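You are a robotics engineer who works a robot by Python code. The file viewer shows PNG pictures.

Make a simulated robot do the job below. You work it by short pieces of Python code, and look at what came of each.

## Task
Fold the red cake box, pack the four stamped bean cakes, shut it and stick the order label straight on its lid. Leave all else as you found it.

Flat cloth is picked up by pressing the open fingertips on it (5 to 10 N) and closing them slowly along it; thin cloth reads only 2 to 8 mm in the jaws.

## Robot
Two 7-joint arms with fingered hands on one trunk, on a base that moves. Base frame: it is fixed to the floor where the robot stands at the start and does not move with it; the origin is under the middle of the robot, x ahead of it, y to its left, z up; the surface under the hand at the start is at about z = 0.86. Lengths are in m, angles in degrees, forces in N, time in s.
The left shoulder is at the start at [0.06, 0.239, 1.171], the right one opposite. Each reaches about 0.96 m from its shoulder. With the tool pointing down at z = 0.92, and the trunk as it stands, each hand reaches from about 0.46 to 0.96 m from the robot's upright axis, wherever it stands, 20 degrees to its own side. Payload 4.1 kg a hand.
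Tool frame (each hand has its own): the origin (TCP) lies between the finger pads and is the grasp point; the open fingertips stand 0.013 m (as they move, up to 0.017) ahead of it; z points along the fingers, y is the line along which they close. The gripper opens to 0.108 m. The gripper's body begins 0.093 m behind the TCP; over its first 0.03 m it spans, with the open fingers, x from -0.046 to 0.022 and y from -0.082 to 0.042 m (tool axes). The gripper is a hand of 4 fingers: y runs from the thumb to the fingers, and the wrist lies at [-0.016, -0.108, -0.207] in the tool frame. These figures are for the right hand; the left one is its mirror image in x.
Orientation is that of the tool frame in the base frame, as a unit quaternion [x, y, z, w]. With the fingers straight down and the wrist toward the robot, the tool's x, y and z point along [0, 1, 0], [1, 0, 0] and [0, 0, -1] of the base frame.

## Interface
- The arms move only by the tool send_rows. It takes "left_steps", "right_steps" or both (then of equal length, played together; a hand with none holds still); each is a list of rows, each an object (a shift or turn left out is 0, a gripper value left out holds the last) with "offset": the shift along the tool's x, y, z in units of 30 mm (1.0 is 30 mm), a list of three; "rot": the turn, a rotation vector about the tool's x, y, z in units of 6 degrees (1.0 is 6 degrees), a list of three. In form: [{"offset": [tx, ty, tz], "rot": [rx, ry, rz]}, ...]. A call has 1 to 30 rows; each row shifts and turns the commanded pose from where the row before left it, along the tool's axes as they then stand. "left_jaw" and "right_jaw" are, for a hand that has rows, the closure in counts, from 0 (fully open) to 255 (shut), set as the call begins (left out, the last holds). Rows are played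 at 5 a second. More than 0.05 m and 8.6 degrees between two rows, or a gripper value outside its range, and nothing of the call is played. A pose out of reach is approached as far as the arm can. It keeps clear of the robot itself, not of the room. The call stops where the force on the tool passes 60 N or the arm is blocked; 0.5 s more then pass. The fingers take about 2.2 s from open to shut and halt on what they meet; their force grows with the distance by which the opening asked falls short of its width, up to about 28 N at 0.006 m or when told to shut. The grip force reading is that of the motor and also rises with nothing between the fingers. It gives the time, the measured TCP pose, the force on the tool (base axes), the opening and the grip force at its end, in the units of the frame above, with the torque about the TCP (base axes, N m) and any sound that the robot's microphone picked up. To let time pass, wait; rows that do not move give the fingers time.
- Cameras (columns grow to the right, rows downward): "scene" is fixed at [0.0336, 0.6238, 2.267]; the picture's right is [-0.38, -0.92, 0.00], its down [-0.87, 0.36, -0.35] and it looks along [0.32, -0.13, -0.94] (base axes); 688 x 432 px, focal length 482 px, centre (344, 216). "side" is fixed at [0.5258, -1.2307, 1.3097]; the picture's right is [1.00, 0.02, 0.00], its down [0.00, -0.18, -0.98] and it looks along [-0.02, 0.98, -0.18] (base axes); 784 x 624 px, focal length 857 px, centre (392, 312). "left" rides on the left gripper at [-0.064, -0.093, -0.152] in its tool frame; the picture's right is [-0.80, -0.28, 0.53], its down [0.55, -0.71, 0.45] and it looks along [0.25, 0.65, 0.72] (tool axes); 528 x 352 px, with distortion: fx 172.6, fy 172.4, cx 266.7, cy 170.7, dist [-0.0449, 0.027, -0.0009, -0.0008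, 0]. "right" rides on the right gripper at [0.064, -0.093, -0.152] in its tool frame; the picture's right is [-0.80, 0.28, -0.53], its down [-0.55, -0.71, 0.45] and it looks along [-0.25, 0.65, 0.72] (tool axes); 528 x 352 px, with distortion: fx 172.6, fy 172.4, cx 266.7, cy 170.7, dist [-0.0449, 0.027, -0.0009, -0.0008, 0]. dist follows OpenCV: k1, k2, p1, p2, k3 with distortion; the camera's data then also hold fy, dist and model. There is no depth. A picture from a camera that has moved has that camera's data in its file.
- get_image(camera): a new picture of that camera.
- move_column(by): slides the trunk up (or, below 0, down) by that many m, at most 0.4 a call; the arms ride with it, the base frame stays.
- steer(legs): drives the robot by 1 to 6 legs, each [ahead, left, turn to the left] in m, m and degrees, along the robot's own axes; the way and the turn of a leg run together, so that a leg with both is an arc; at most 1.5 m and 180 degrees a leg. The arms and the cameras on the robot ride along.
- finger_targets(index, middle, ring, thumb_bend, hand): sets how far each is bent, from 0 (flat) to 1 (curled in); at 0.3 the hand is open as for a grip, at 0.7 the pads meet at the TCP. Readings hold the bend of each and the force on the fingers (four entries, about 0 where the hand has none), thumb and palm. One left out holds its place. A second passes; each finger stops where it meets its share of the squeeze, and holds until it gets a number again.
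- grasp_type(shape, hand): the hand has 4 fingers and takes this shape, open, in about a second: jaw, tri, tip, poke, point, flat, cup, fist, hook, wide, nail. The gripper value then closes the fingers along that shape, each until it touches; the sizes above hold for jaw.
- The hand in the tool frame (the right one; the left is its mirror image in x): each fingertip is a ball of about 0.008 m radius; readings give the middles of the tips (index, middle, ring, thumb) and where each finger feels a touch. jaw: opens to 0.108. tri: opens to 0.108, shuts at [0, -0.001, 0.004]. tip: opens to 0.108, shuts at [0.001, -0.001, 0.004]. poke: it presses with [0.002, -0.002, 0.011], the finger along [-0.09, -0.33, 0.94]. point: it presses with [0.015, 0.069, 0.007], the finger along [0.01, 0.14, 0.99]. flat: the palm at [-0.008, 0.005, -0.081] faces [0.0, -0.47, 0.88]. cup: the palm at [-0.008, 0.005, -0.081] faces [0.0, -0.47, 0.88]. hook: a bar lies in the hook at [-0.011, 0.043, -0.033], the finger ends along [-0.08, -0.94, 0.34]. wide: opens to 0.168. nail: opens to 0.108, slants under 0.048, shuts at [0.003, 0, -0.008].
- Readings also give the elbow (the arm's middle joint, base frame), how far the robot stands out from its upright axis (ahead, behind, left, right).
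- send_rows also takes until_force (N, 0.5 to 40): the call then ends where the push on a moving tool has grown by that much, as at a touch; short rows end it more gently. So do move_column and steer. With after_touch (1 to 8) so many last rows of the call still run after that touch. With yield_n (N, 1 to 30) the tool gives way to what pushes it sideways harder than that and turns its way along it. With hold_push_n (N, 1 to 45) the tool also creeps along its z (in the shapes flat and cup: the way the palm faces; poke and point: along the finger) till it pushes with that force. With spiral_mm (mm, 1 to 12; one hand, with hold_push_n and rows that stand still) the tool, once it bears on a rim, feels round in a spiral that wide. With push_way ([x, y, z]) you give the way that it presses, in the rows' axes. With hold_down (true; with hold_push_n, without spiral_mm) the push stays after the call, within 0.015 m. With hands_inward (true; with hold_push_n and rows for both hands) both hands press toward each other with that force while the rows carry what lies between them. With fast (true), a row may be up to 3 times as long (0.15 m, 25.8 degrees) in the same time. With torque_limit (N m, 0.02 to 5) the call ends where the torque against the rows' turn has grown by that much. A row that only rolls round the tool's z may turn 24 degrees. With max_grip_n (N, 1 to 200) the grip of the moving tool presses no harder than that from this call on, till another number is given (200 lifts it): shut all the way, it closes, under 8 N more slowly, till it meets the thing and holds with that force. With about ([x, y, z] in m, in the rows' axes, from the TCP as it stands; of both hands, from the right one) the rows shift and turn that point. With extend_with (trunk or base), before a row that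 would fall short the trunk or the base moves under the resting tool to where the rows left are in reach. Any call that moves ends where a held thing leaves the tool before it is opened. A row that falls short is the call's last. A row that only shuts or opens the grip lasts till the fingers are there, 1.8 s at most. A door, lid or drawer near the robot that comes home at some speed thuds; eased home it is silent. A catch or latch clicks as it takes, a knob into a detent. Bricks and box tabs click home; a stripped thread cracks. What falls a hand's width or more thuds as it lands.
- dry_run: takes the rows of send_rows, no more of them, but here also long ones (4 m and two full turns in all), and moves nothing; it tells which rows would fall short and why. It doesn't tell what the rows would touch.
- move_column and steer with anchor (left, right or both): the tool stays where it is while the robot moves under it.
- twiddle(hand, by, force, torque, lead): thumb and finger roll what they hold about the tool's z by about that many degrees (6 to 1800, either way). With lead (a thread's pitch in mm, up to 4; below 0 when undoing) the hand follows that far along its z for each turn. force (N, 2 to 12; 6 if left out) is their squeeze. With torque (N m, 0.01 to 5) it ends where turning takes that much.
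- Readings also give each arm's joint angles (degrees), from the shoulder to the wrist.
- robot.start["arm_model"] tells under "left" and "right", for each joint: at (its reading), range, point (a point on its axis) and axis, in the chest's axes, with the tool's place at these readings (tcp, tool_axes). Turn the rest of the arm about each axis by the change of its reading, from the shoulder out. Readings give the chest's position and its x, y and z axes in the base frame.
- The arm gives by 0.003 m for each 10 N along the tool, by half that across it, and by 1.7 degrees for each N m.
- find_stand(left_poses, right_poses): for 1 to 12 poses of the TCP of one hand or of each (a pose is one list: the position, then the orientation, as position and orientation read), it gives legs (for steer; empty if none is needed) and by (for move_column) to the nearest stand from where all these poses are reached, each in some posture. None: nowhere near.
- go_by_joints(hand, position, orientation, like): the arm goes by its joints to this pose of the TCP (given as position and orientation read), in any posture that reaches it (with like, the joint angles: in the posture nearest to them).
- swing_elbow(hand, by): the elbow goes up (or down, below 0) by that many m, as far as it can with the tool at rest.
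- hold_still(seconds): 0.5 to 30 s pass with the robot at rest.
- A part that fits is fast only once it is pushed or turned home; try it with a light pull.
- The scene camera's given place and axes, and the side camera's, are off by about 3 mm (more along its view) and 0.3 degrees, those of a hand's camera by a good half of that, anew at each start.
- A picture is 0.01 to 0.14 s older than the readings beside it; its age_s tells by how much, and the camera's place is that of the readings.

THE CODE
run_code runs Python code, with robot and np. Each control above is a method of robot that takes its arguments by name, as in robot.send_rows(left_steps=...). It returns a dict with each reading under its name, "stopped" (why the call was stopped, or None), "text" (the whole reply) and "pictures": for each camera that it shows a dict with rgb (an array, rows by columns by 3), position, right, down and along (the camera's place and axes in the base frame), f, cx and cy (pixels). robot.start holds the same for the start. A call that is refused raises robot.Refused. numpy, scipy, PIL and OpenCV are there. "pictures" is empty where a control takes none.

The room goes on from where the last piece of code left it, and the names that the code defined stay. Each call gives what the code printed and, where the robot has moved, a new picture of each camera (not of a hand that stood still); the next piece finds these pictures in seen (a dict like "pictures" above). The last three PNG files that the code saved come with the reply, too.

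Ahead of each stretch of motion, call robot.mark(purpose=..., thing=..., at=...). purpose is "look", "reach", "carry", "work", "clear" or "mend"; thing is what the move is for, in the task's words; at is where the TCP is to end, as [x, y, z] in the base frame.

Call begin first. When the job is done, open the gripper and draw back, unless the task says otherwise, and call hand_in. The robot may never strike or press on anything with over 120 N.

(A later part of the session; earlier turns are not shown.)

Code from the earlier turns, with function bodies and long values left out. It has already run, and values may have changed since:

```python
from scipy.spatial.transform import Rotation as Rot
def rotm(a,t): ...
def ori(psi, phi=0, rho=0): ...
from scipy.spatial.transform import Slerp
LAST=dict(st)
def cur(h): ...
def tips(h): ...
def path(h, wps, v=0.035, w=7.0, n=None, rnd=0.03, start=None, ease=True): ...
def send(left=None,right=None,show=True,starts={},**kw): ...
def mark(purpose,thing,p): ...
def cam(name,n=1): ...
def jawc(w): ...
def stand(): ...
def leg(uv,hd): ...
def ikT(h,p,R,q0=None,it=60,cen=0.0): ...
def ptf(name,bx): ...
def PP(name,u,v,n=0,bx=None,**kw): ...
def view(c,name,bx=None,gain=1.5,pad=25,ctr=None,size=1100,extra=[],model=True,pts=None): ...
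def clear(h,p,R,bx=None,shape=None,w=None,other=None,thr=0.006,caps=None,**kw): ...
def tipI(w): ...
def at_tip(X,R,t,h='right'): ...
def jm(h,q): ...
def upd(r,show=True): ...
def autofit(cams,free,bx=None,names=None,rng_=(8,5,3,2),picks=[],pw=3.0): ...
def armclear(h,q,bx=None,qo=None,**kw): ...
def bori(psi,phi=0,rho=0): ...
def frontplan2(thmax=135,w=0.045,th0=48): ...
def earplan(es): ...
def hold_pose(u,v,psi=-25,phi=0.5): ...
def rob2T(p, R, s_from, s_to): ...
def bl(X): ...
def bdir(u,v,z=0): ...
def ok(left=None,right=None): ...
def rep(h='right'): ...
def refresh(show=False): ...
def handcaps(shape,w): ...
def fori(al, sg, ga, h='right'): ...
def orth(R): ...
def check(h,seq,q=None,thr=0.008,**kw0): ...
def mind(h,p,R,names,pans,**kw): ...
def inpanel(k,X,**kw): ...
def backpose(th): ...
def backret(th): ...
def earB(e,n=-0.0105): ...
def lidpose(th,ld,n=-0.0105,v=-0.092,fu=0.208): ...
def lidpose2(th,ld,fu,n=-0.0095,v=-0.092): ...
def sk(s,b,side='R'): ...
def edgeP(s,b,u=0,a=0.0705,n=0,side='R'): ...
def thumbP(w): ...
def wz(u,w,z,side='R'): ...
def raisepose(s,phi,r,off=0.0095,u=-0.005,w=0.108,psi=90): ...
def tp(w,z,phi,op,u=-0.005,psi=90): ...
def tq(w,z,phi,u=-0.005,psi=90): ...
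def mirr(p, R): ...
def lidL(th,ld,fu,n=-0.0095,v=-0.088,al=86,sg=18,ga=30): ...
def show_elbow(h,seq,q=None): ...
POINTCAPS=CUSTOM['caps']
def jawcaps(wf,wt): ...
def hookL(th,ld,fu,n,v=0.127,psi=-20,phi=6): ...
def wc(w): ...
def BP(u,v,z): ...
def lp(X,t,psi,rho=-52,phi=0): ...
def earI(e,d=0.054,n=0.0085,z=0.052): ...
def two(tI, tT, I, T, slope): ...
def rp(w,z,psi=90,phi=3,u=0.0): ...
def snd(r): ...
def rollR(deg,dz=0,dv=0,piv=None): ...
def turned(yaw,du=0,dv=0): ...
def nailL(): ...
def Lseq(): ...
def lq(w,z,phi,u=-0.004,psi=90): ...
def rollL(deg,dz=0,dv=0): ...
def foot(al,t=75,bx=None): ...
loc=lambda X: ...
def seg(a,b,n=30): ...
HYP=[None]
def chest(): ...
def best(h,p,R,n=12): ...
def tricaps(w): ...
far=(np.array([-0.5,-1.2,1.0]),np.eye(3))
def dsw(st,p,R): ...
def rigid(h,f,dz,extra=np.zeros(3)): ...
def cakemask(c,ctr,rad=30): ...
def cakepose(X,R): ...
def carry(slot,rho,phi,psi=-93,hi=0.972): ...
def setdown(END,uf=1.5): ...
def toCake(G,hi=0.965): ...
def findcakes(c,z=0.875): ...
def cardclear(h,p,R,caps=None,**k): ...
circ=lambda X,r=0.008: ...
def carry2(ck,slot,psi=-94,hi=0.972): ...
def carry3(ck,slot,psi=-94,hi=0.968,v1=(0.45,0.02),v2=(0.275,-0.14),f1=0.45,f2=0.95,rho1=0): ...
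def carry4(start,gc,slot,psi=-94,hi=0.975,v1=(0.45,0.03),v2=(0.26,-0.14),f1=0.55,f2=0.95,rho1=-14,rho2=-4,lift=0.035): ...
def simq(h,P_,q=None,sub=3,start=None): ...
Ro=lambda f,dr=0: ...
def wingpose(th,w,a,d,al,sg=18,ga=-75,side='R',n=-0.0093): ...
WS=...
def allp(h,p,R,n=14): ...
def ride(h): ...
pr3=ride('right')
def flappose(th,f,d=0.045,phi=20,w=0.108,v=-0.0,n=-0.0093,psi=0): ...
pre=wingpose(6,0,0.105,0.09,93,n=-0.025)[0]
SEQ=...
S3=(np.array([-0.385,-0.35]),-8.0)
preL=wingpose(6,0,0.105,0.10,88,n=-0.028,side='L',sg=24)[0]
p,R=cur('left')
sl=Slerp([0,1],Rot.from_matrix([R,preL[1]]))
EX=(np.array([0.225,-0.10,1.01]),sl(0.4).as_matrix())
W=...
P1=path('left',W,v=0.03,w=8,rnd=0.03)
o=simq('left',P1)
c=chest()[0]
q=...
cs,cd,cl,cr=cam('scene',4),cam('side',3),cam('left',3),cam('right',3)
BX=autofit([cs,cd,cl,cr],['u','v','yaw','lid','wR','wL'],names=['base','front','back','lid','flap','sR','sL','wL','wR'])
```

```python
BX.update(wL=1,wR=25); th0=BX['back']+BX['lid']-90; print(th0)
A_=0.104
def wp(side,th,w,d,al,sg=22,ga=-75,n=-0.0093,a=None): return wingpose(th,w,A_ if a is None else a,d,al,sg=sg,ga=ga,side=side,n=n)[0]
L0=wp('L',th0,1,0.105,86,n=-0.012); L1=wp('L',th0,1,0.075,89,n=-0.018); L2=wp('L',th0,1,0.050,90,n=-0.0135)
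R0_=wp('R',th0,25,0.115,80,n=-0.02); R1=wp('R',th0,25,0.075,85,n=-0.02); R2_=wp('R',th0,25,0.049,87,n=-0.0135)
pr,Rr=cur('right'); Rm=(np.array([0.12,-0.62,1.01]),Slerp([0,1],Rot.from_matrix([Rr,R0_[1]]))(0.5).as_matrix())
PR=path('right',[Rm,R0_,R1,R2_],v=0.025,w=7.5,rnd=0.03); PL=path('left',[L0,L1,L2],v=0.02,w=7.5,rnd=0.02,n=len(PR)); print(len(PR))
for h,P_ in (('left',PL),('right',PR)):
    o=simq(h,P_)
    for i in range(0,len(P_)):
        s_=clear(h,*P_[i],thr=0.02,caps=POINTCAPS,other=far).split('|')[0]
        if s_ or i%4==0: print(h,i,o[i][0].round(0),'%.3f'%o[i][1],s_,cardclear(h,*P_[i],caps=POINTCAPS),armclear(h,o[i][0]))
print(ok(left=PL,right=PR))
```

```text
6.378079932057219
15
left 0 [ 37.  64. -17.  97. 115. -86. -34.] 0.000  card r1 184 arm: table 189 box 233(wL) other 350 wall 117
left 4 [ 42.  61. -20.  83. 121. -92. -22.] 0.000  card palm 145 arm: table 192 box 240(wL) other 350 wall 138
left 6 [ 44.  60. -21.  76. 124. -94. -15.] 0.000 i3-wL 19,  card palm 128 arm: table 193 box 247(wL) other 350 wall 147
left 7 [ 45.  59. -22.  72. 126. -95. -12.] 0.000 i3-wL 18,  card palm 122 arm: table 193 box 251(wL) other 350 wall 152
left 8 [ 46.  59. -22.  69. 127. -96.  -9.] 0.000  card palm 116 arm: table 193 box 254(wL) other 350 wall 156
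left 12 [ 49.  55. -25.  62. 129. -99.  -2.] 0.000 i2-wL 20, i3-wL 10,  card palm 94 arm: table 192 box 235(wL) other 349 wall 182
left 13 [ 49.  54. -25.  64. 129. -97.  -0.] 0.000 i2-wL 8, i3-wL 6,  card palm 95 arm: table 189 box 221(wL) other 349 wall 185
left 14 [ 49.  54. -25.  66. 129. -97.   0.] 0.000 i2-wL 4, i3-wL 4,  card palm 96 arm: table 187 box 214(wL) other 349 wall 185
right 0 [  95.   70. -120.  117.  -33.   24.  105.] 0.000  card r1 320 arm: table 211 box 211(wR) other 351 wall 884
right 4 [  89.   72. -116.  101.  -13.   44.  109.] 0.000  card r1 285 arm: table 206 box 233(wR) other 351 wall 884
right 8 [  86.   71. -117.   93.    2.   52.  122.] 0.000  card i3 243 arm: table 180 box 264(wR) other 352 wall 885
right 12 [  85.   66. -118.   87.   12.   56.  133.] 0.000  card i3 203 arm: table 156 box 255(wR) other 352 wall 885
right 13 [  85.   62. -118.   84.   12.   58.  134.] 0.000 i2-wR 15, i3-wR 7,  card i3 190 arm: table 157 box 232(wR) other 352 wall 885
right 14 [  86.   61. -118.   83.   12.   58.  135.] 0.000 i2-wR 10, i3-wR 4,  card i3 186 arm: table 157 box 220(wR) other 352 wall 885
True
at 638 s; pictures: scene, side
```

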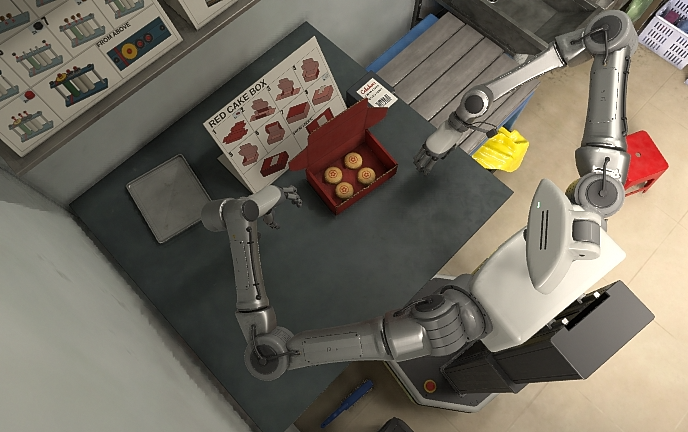

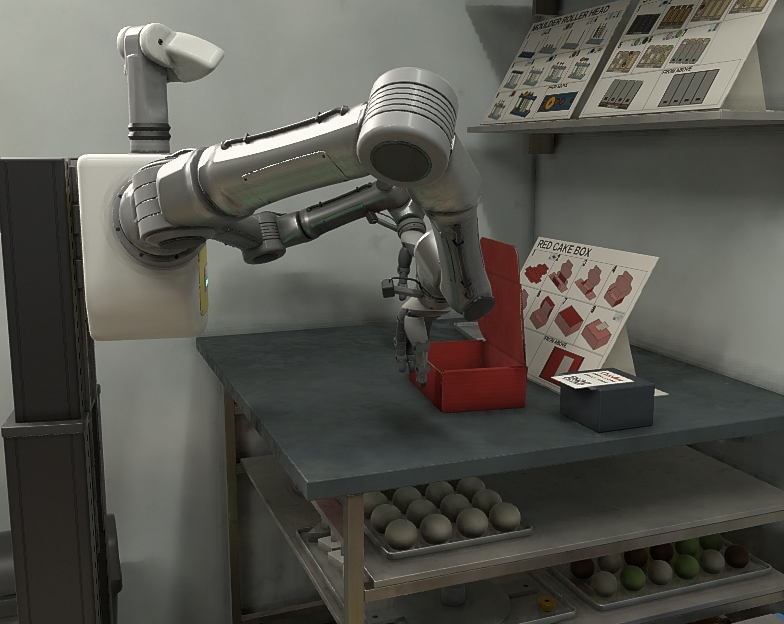

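```python
mark('reach','wings of the lid',R2_[0])
r=upd(robot.finger_targets(hand='left',index=0.04,middle=0.95,ring=0.95,thumb_bend=0.95),False)
r=upd(robot.finger_targets(hand='right',index=0.04,middle=0.95,ring=0.95,thumb_bend=0.95),False)
print(LAST['left_fingertips'],LAST['right_fingertips'])
L2=wp('L',th0,1,0.052,90,n=-0.016); R2_=wp('R',th0,25,0.051,87,n=-0.016)
PR=path('right',[Rm,R0_,R1,R2_],v=0.025,w=7.5,rnd=0.03); PL=path('left',[L0,L1,L2],v=0.02,w=7.5,rnd=0.02,n=len(PR))
r=send(left=PL,right=PR,max_grip_n=200); print(LAST['left_fingertips'],LAST['right_fingertips'])
def lidc(X,bx=None,**kw):
    b=dict(BX if bx is None else bx); b.update(kw); R,t=ptf('lid',b); q=R.T@(np.array(X)-t); return np.array([q[0]-0.151,q[1],q[2]])
print(lidc(tips('left')[0]).round(4),lidc(tips('right')[0]).round(4))
cs,cd,cl,cr=cam('scene',3),cam('side',3),cam('left',3),cam('right',3)
view(cs,'a.png'); view(cl,'b.png',pts=tips('left')); view(cr,'c.png',pts=tips('right'))
```

```text
[[-0.0107, 0.0804, -0.0068], [0.0111, 0.0048, -0.0069], [0.0273, -0.0153, -0.0582], [-0.0062, 0.0175, -0.0155]] [[0.0121, 0.0989, -0.0208], [-0.0109, -0.0189, -0.0411], [-0.0256, -0.0223, -0.0445], [0.0108, 0.0338, -0.027]]
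t 644.7 stopped: None
  > left joints allow a turn about the tool's z of: [30.0, -130.0]
  > right joints allow a turn about the tool's z of: [40.0, -70.0]
l p [ 0.2669 -0.1397  1.0322] ang [-43.8 -13.8 -63.6] F [-0.   0.4 -0.1] w 0.0502 ff [0.1, 0.0, 0.0, 0.1, 0.0, 0.1] q [ 49  54 -25  66 129 -97   0] elb [0.03 0.1  1.12]
r p [ 0.1806 -0.5773  1.0275] ang [ 24.4 -14.2  63.5] F [-0.9  0.6  0.1] w 0.0496 ff [0.1, 0.0, 0.0, 0.0, 0.0, 0.0] q [  85   61 -116   83   11   58  136] elb [-0.08 -0.88  1.27]
[[-0.0117, 0.0988, -0.0205], [0.0109, -0.0133, -0.0525], [0.0273, -0.0153, -0.0582], [-0.0107, 0.0351, -0.0281]] [[0.0121, 0.0989, -0.0208], [-0.0116, -0.0125, -0.0515], [-0.0262, -0.0157, -0.0582], [0.0109, 0.0346, -0.0285]]
[ 0.1046  0.159  -0.0126] [ 0.1024 -0.1586  0.0094]
a.png box (263, 72, 422, 241) scale 6.5
b.png box (196, 45, 359, 263) scale 5.0
c.png box (175, 33, 343, 259) scale 5.0
at 645 s; pictures: scene, right, left, side, a.png, b.png, c.png
```

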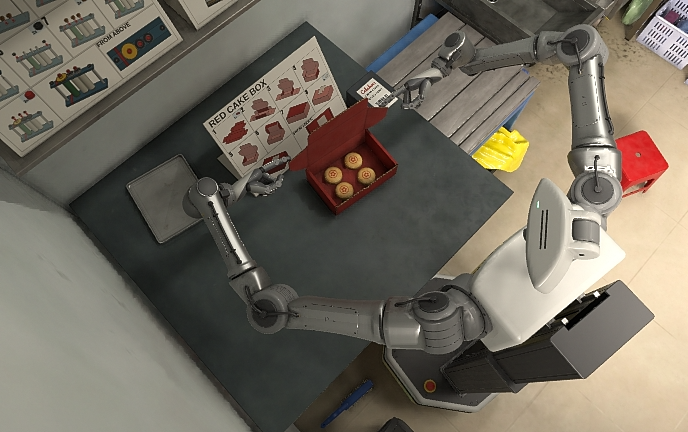

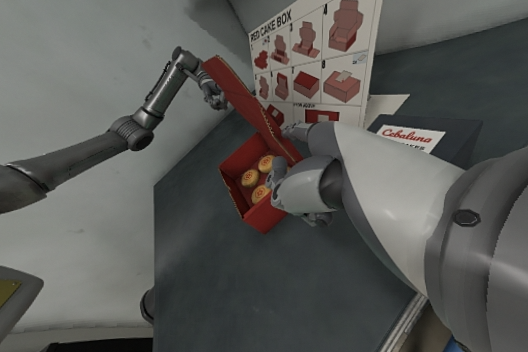

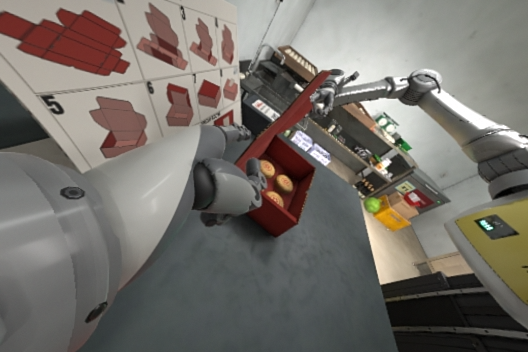

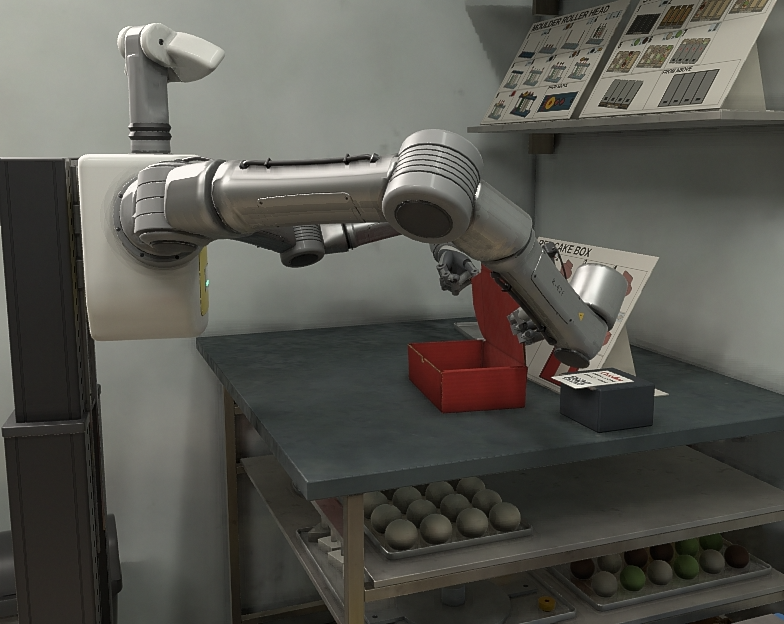

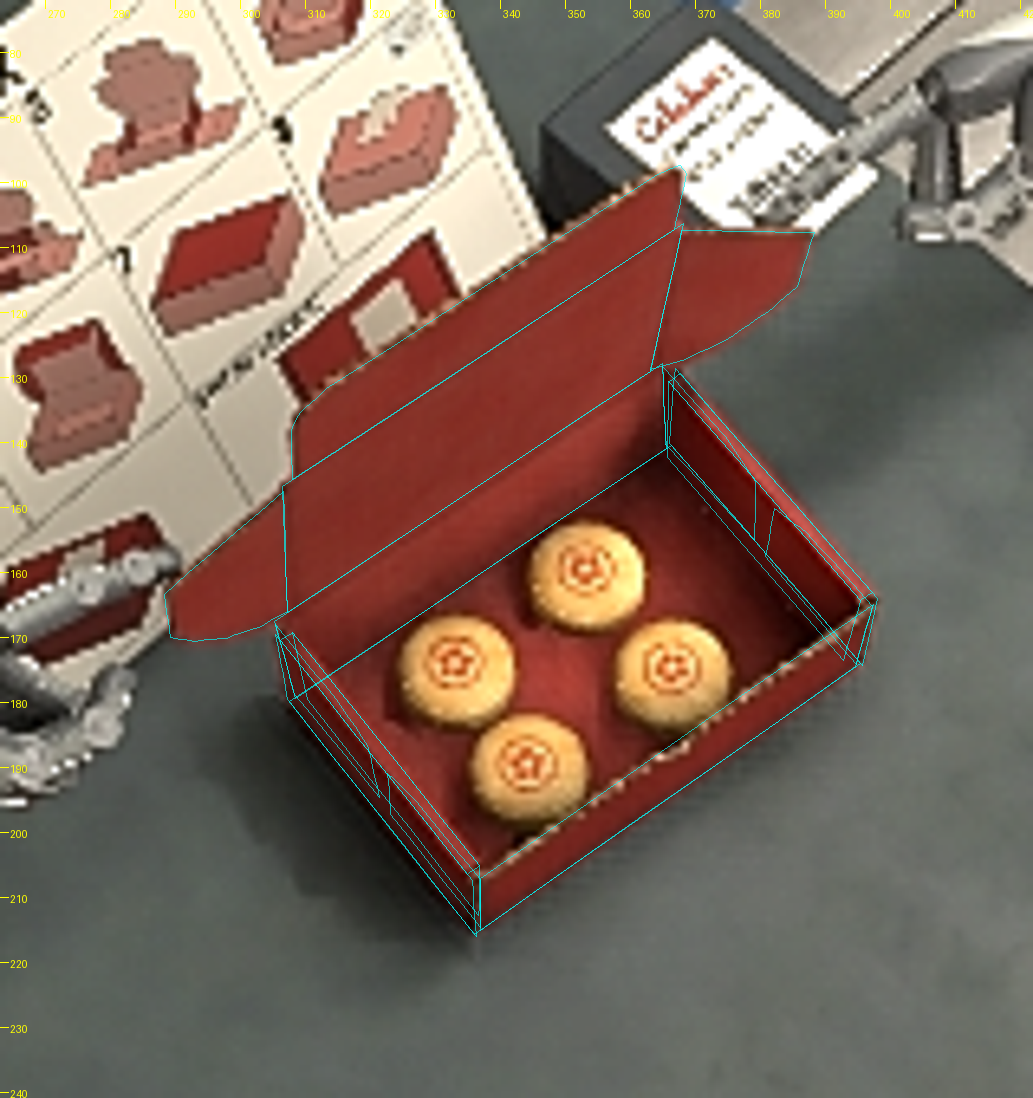

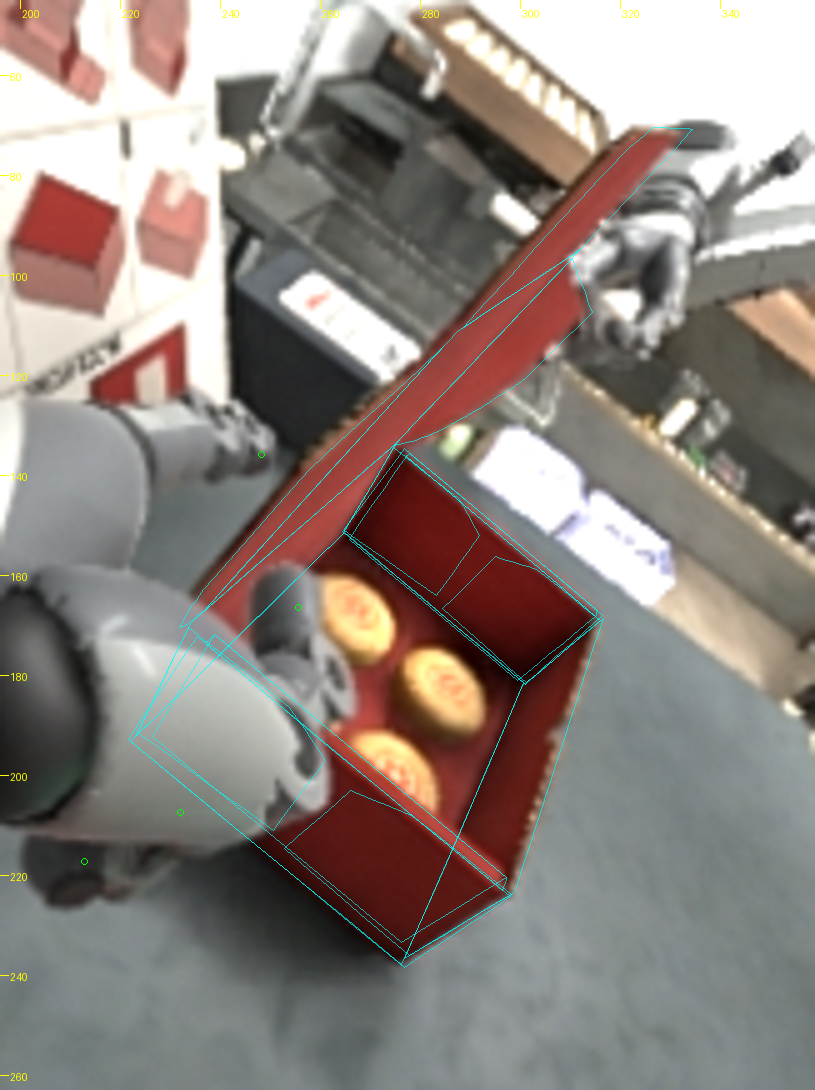

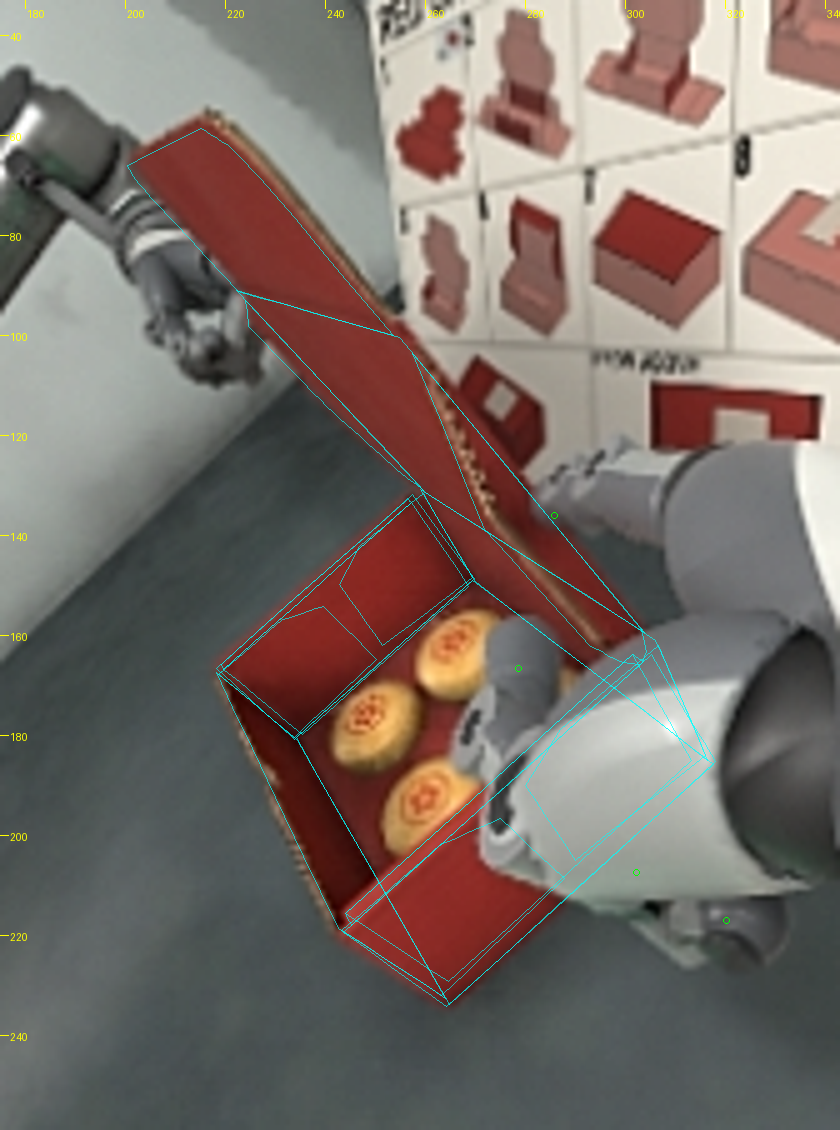

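```python
TIPP=np.array([0.0119,0.0988,-0.0207])
TL=[(th0,1,0.051,90),(8,13,0.0505,89),(10,26,0.0495,88),(11.5,40,0.0485,85),(12.5,54,0.047,80)]
TR=[(th0,25,0.050,87),(8,31,0.0495,86),(10,38,0.049,85),(11.5,47,0.048,82),(12.5,57,0.047,79)]
def dense(side,T_,k,**kw):
    T_=np.array(T_,float); out=[]
    for i in range(len(T_)-1):
        for f in np.arange(1,k+1)/k: out.append(wp(side,*(T_[i]*(1-f)+T_[i+1]*f),**kw))
    return out
PL=[wp('L',*TL[0])]+dense('L',TL,2); PR=[wp('R',*TR[0])]+dense('R',TR,2)
mark('work','wings of the lid',PR[-1][0])
r=send(left=PL,right=PR); rep('left'); rep('right')
BX.update(lid=12.5+90-BX['back'],wL=54,wR=57)
def boxfit(free=['u','v','yaw','lid','wR','wL'],names=['base','front','back','lid','flap','sR','sL','wL','wR'],n=3,rng_=(8,5,3,2)):
    global cs,cd,cl,cr,BX
    cs,cd,cl,cr=cam('scene',n),cam('side',n),cam('left',n),cam('right',n)
    BX=autofit([cs,cd,cl,cr],free,names=names,rng_=rng_); print('theta',round(BX['back']+BX['lid']-90,1))
boxfit()
print(lidc(tips('left')[0]).round(4),lidc(tips('right')[0]).round(4))
view(cs,'a.png'); view(cl,'b.png',pts=tips('left')); view(cr,'c.png',pts=tips('right'))
```

```text
t 647.0 stopped: None
  > left joints allow a turn about the tool's z of: [70.0, -150.0]
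  > right joints allow a turn about the tool's z of: [40.0, -110.0]
l p [ 0.1997 -0.1606  1.0212] ang [-33.9 -13.4 -63.3] F [-0.4 -0.7 -0.2] w 0.052 ff [0.0, 0.1, 0.0, 0.1, 0.0, 0.1] q [ 32  64 -21  95 131 -75  11] elb [-0.05  0.17  1.1 ]
r p [ 0.1419 -0.5436  1.0213] ang [ 16.7 -14.   63.5] F [ 0.8 -0.7  0.7] w 0.0495 ff [0.7, 0.0, 0.1, 0.1, 0.1, 0.0] q [  83   68 -113  101   13   39  133] elb [-0.11 -0.91  1.28]
l tips [[0.0349, 0.1424, 0.1726], [-0.0139, 0.1884, 0.1778]] touch []
r tips [[0.0276, -0.142, 0.1693], [-0.0186, -0.1866, 0.1781]] touch [[0.023, -0.1383, 0.1677], None, None, None]
{'u': 0.206, 'v': -0.3543, 'yaw': -4.3, 'lid': 19.4, 'wR': 35.0, 'wL': 8.9} n 574 med 0.62
theta 13.9
[ 0.0996  0.1344 -0.0072] [ 0.1026 -0.149   0.0181]
a.png box (272, 85, 426, 248) scale 6.5
b.png box (184, 45, 371, 269) scale 5.0
c.png box (156, 40, 348, 264) scale 5.0
at 647 s; pictures: scene, right, left, side, a.png, b.png, c.png
```

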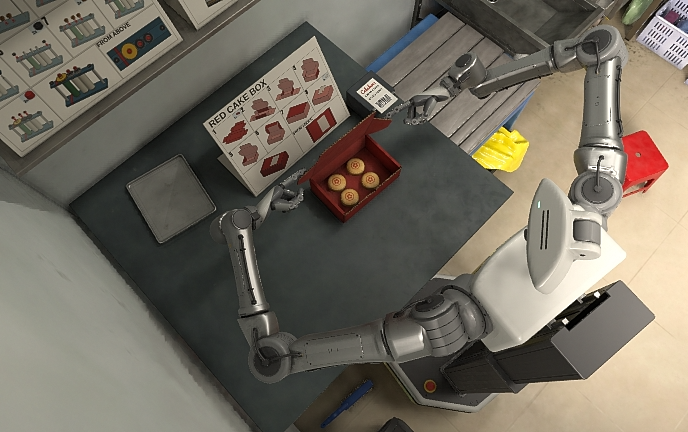

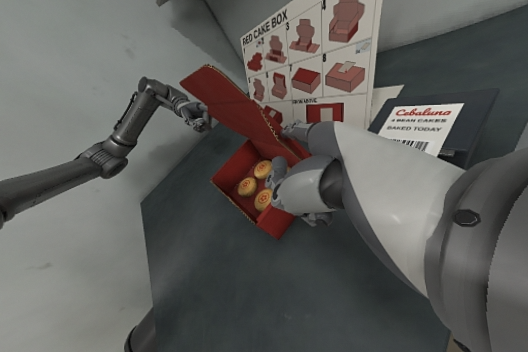

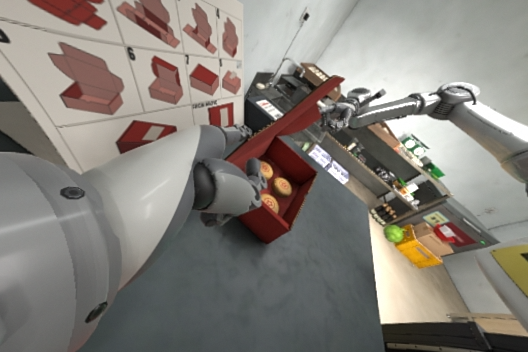

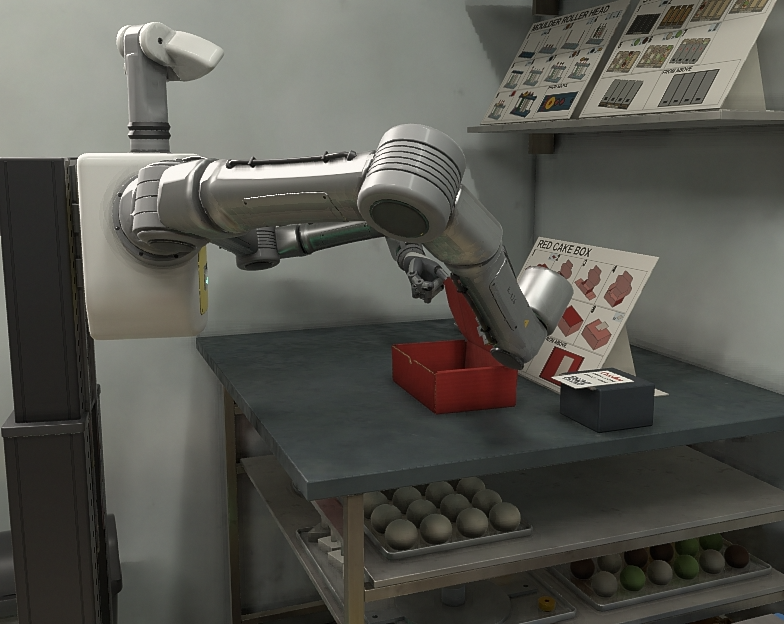

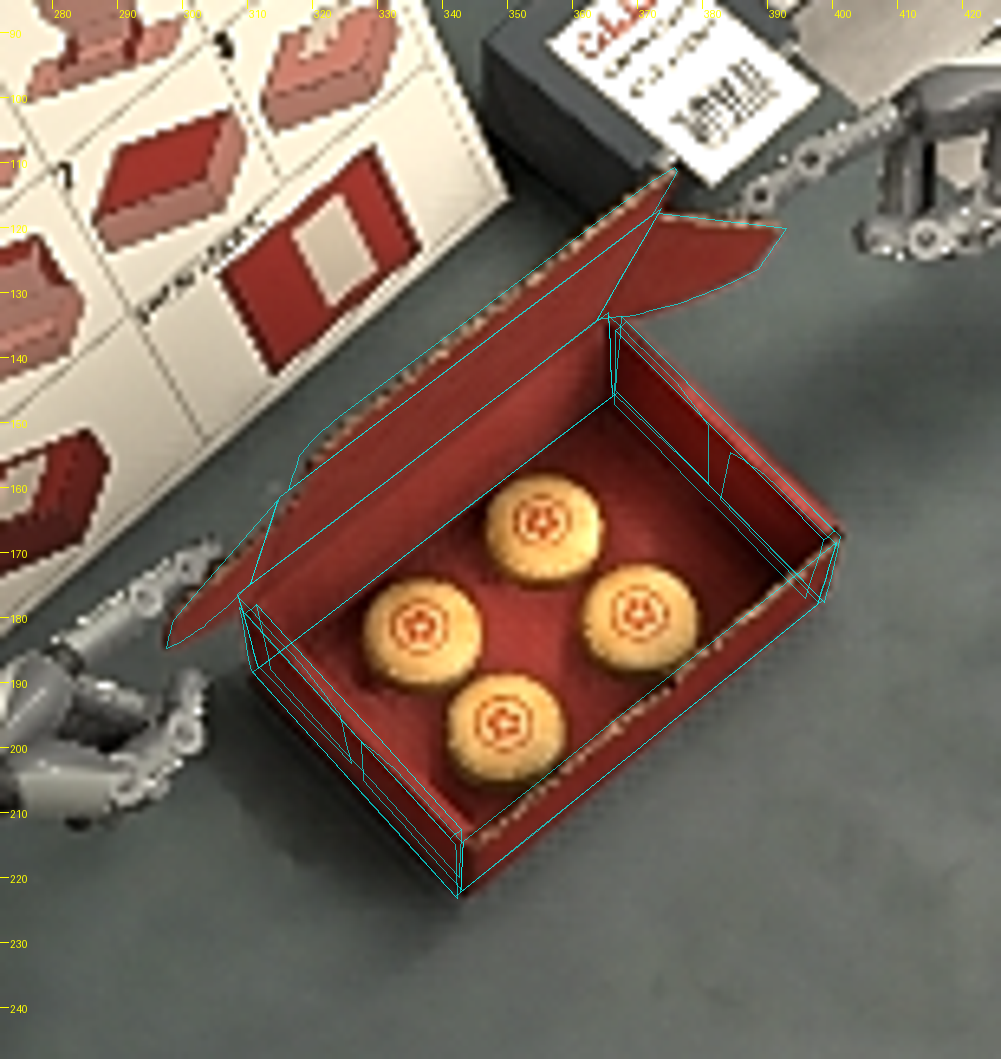

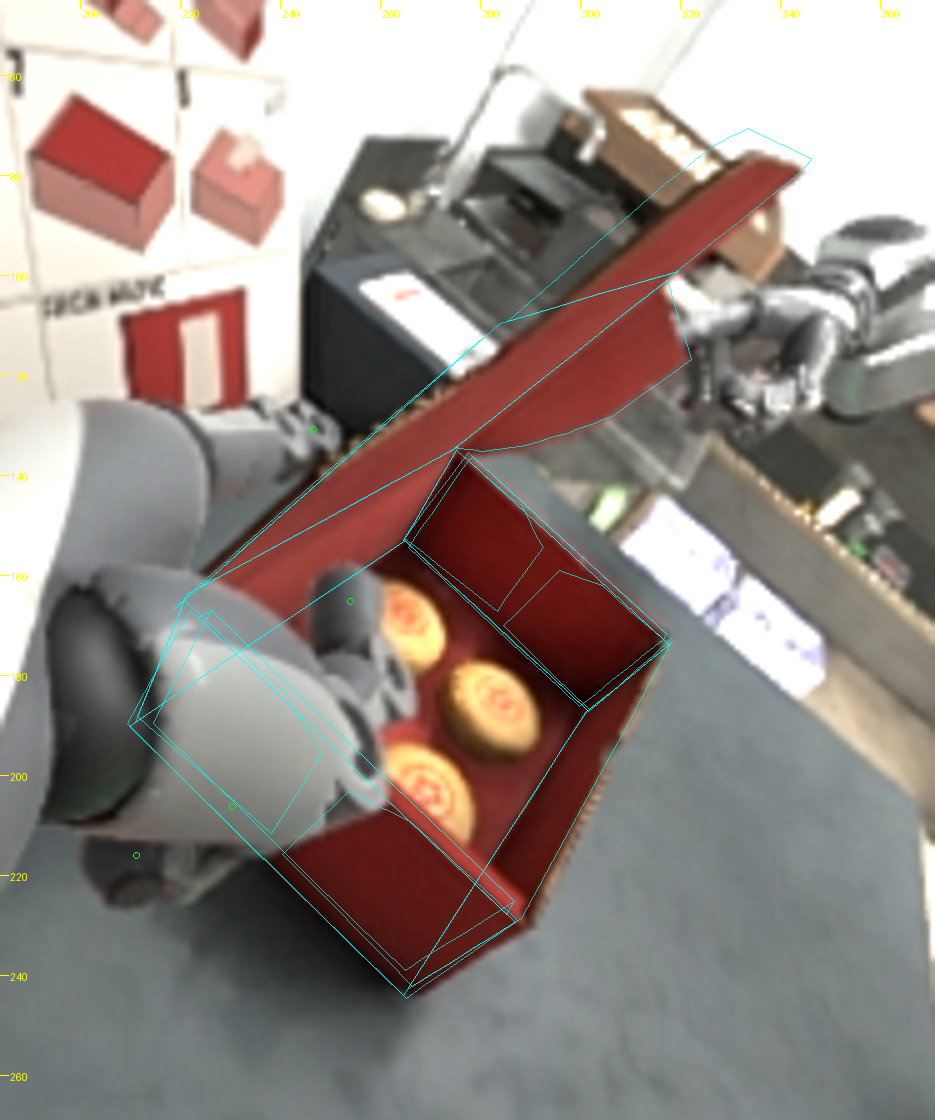

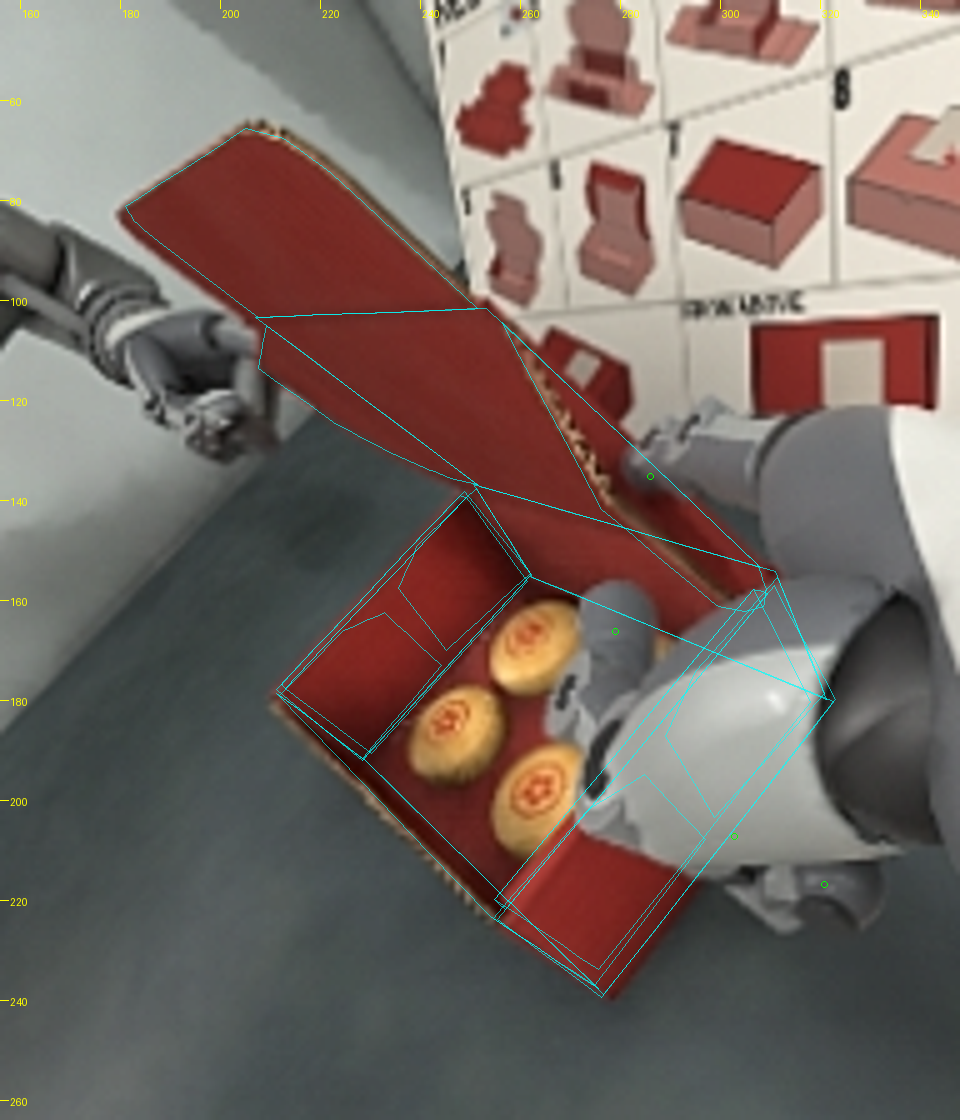

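```python
boxfit(n=5); BX=autofit([cs,cd,cl,cr],['u','v','yaw','lid','wR','wL','back','front'],names=['base','front','back','lid','flap','sR','sL','wL','wR'],rng_=(6,4,3,2)); print(BX['back']+BX['lid']-90)
bl_=autofit([cl],['u','v','yaw','lid','wL'],names=['base','front','back','lid','flap','sR','sL','wL','wR'],rng_=(6,4,3,2))
print(lidc(tips('left')[0]).round(4),lidc(tips('right')[0]).round(4),lidc(tips('left')[0],bl_).round(4))
view(cs,'a.png'); view(cl,'b.png',pts=tips('left')); view(cd,'c.png')
```

```text
{'u': 0.2041, 'v': -0.3546, 'yaw': -2.7, 'lid': 19.8, 'wR': 37.1, 'wL': 2.2} n 701 med 0.49
theta 14.3
{'u': 0.2033, 'v': -0.3542, 'yaw': -2.8, 'lid': 22.9, 'wR': 37.8, 'wL': 3.3, 'back': 82.1, 'front': 89.6} n 715 med 0.41
15.01648497829629
{'u': 0.2053, 'v': -0.3526, 'yaw': -2.8, 'lid': 24.0, 'wL': 3.4} n 157 med 0.33
[ 0.099   0.1326 -0.0121] [ 0.1044 -0.15    0.0204] [ 0.0994  0.1309 -0.012 ]
a.png box (271, 86, 426, 249) scale 6.5
b.png box (185, 49, 371, 270) scale 5.0
c.png box (366, 214, 543, 438) scale 5.0
at 647 s; pictures: a.png, b.png, c.png
```

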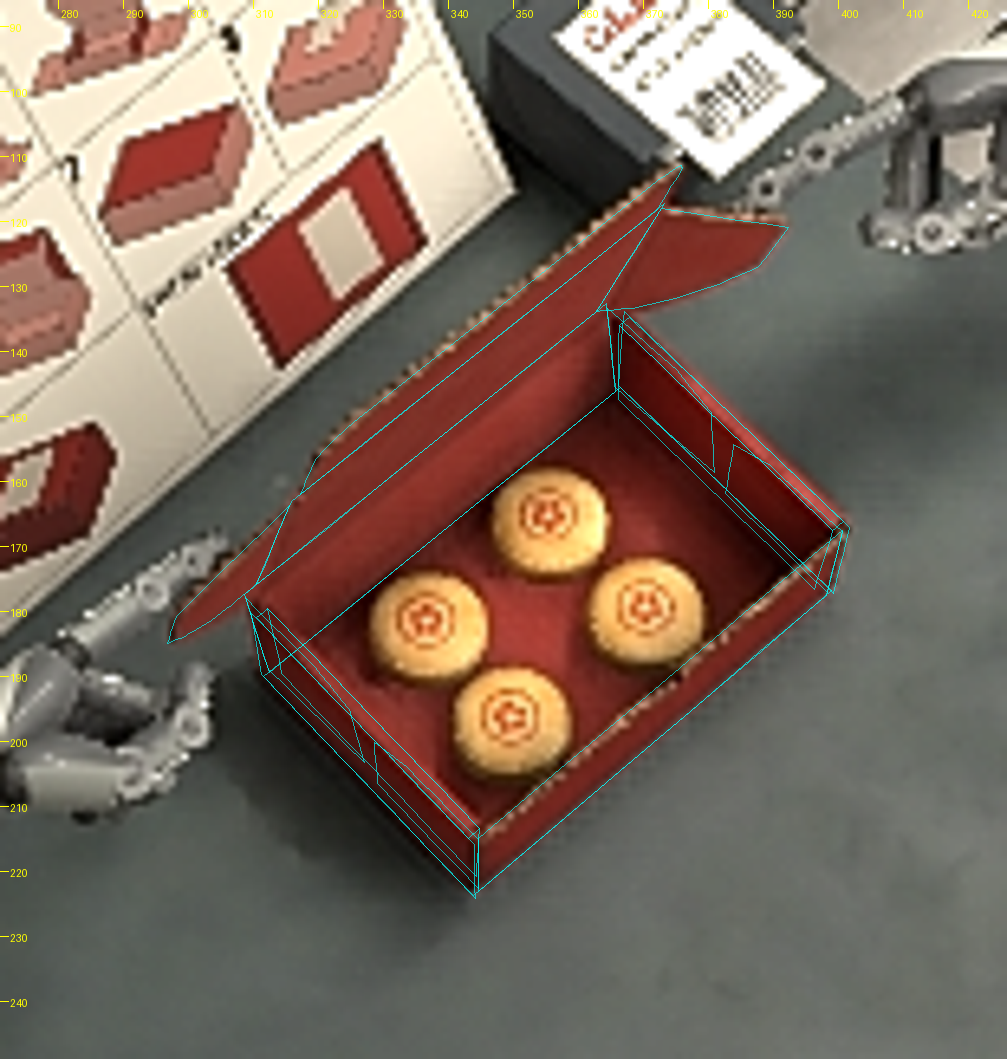

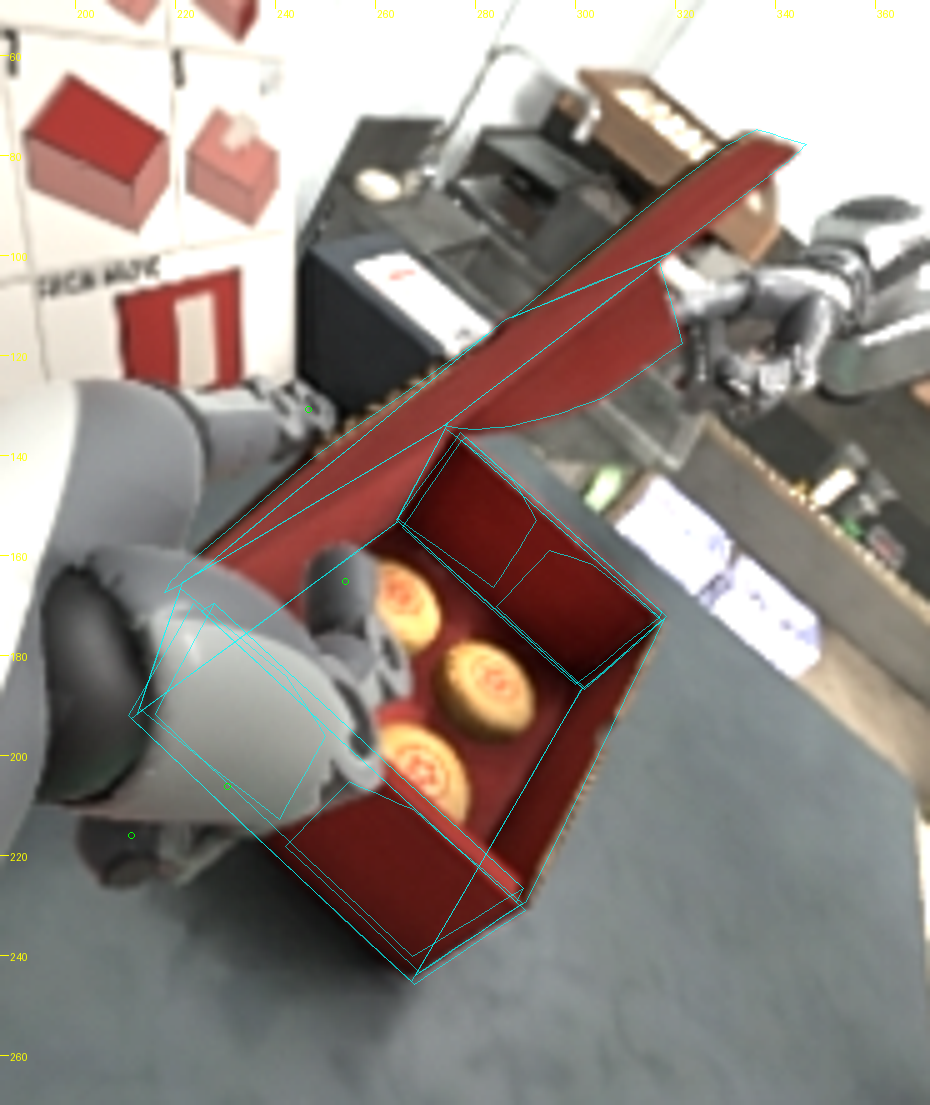

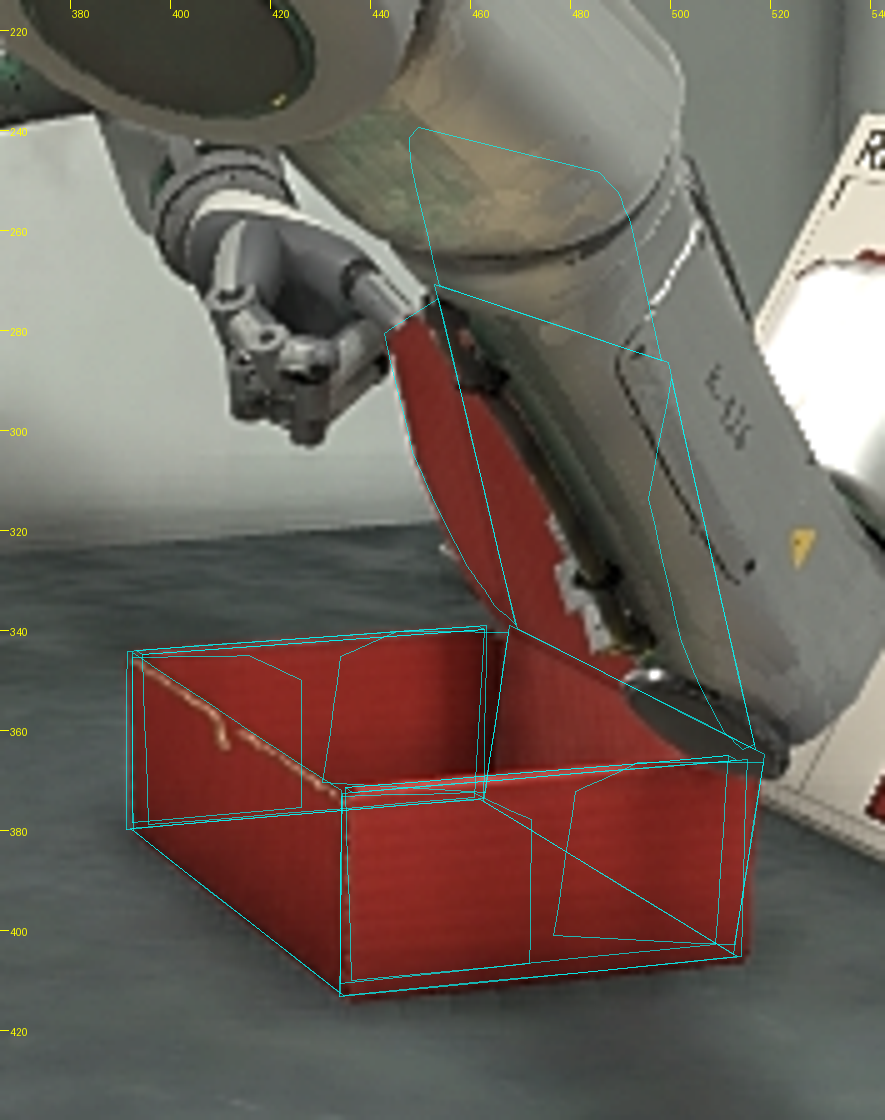

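```python
BX.update(u=0.2040,v=-0.3540,yaw=-2.8,back=83.5,lid=21.5,wL=3,wR=38,front=89)
print(bl(tips('right'))[0],bl(tips('left'))[0])
def ftip(u,v,z,al,sg,ga,side='R'):
    pr=at_tip(BP(u,v,z),orth(fori(al,sg,ga)),TIPP); return pr if side=='R' else mirr(*pr)
WR_=[ftip(0.040,-0.188,0.170,78,24,-72),ftip(-0.005,-0.180,0.135,76,32,-58),ftip(-0.030,-0.125,0.102,75,40,-42),ftip(-0.030,-0.1155,0.089,75,42,-40)]
PR=path('right',WR_,v=0.016,w=5,rnd=0.02)
Lb=wp('L',8.5,1,0.051,90,n=-0.014); PL=path('left',[Lb],n=6)
o=simq('right',PR)
for i,x in enumerate(PR): print(i,o[i][0].round(0),'%.3f'%o[i][1],clear('right',*x,thr=0.02,caps=POINTCAPS,other=far).split('|')[0],'/',clear('right',*x,thr=0.02,caps=POINTCAPS,other=far,lid=15,wR=27).split('|')[0],armclear('right',o[i][0]))
print(ok(left=PL,right=PR))
```

```text
[ 0.0395 -0.1503  0.1693] [0.072  0.1324 0.1726]
0 [  83.   67. -114.   99.   13.   41.  133.] 0.000 i2-wR 13, i3-wR 7,  / i2-wR -3, i3-wR -7,  arm: table 152 box 221(wR) other 352 wall 886
1 [  84.   67. -115.   97.   11.   45.  133.] 0.000 i3-wR 15,  / i2-wR 9, i3-wR -5,  arm: table 155 box 234(wR) other 352 wall 886
2 [  84.   67. -116.   94.   10.   48.  133.] 0.000  / i2-wR 20, i3-wR 6,  arm: table 157 box 244(wR) other 352 wall 885
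3 [  85.   68. -117.   94.    7.   48.  132.] 0.000  / i3-wR 12,  arm: table 160 box 248(wR) other 352 wall 885
4 [  86.   69. -118.   96.    5.   45.  130.] 0.000 i3-wR 17,  / i3-wR 19,  arm: table 163 box 246(wR) other 352 wall 885
5 [  86.   70. -119.   99.    2.   42.  129.] 0.000 i3-wR 18,  /  arm: table 164 box 241(wR) other 352 wall 885
6 [  87.   70. -119.  101.   -1.   38.  128.] 0.000  /  arm: table 165 box 234(wR) other 352 wall 885
7 [  88.   69. -120.  103.   -5.   35.  127.] 0.000  /  arm: table 167 box 220(wR) other 352 wall 885
8 [  90.   68. -121.  105.   -8.   31.  127.] 0.000  /  arm: table 168 box 203(wR) other 352 wall 885
9 [  91.   66. -123.  106.  -11.   27.  127.] 0.000  /  arm: table 170 box 186(wR) other 351 wall 885
10 [  93.   64. -125.  107.  -13.   24.  128.] 0.000 i3-eFR 19, i3-sR 14, i3-tR 14, i3-iR 16,  / i3-eFR 19, i3-sR 14, i3-tR 14, i3-iR 16,  arm: table 170 box 169(wR) other 351 wall 885
11 [  94.   62. -126.  106.  -14.   23.  128.] 0.000 i3-eFR 11, i2-sR 18, i3-sR 7, i2-tR 18, i3-tR 7, i3-iR 7,  / i3-eFR 11, i2-sR 18, i3-sR 7, i2-tR 18, i3-tR 7, i3-iR 7,  arm: table 168 box 160(wR) other 351 wall 884
True
at 647 s; pictures: scene, side
```

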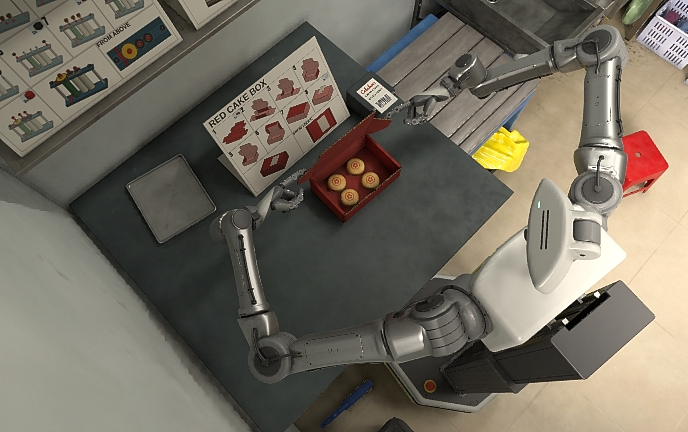

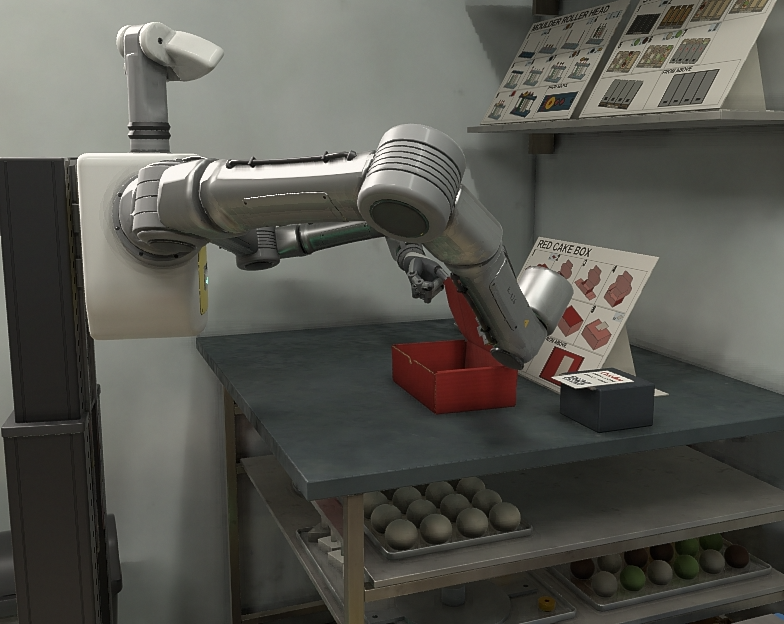

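```python
WR_=[ftip(0.052,-0.168,0.171,76,22,-74),ftip(0.040,-0.194,0.168,76,24,-72),ftip(-0.005,-0.182,0.135,76,32,-58),ftip(-0.030,-0.125,0.102,75,40,-42),ftip(-0.030,-0.1155,0.090,75,42,-40)]
PR=path('right',WR_,v=0.017,w=5,rnd=0.015); PL=path('left',[Lb],n=5)
mark('mend','cake box',WR_[-1][0])
r=send(left=PL,right=PR); rep('left'); rep('right')
BX.update(lid=15,wR=28)
boxfit(); print(lidc(tips('left')[0]).round(4),bl(tips('right')[0]).round(4))
view(cs,'a.png',pts=tips('right')); view(cl,'b.png',pts=tips('left')); view(cr,'c.png',pts=tips('right'))
```

```text
t 649.9 stopped: None
  > left joints allow a turn about the tool's z of: [60.0, -150.0]
  > right joints allow a turn about the tool's z of: [30.0, -340.0]
l p [ 0.2194 -0.1301  1.0321] ang [-38.1 -14.1 -63.8] F [ 0.1 -0.   0. ] w 0.0504 ff [0.0, 0.0, 0.1, 0.0, 0.0, 0.0] q [ 37  62 -21  84 132 -86   6] elb [-0.03  0.15  1.11]
r p [ 0.0994 -0.5404  0.9379] ang [43.2 -5.7 28.6] F [-0.2 -0.5 -0.1] w 0.0498 ff [0.1, 0.1, 0.1, 0.0, 0.0, 0.1] q [  93   63 -125  107  -15   23  129] elb [-0.08 -0.88  1.32]
l tips [[0.0826, 0.1583, 0.1794], [0.0448, 0.2106, 0.1884]] touch []
r tips [[-0.0294, -0.1155, 0.0916], [-0.0677, -0.1661, 0.1034]] touch []
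{'u': 0.2045, 'v': -0.3537, 'yaw': -2.8, 'lid': 16.1, 'wR': 31.8, 'wL': 2.8} n 671 med 0.37
theta 9.6
[ 0.1044  0.158  -0.0149] [-0.0299 -0.1158  0.0916]
a.png box (270, 81, 426, 249) scale 6.5
b.png box (194, 48, 360, 261) scale 5.0
c.png box (185, 0, 492, 210) scale 3.5
at 650 s; pictures: scene, right, left, side, a.png, b.png, c.png
```

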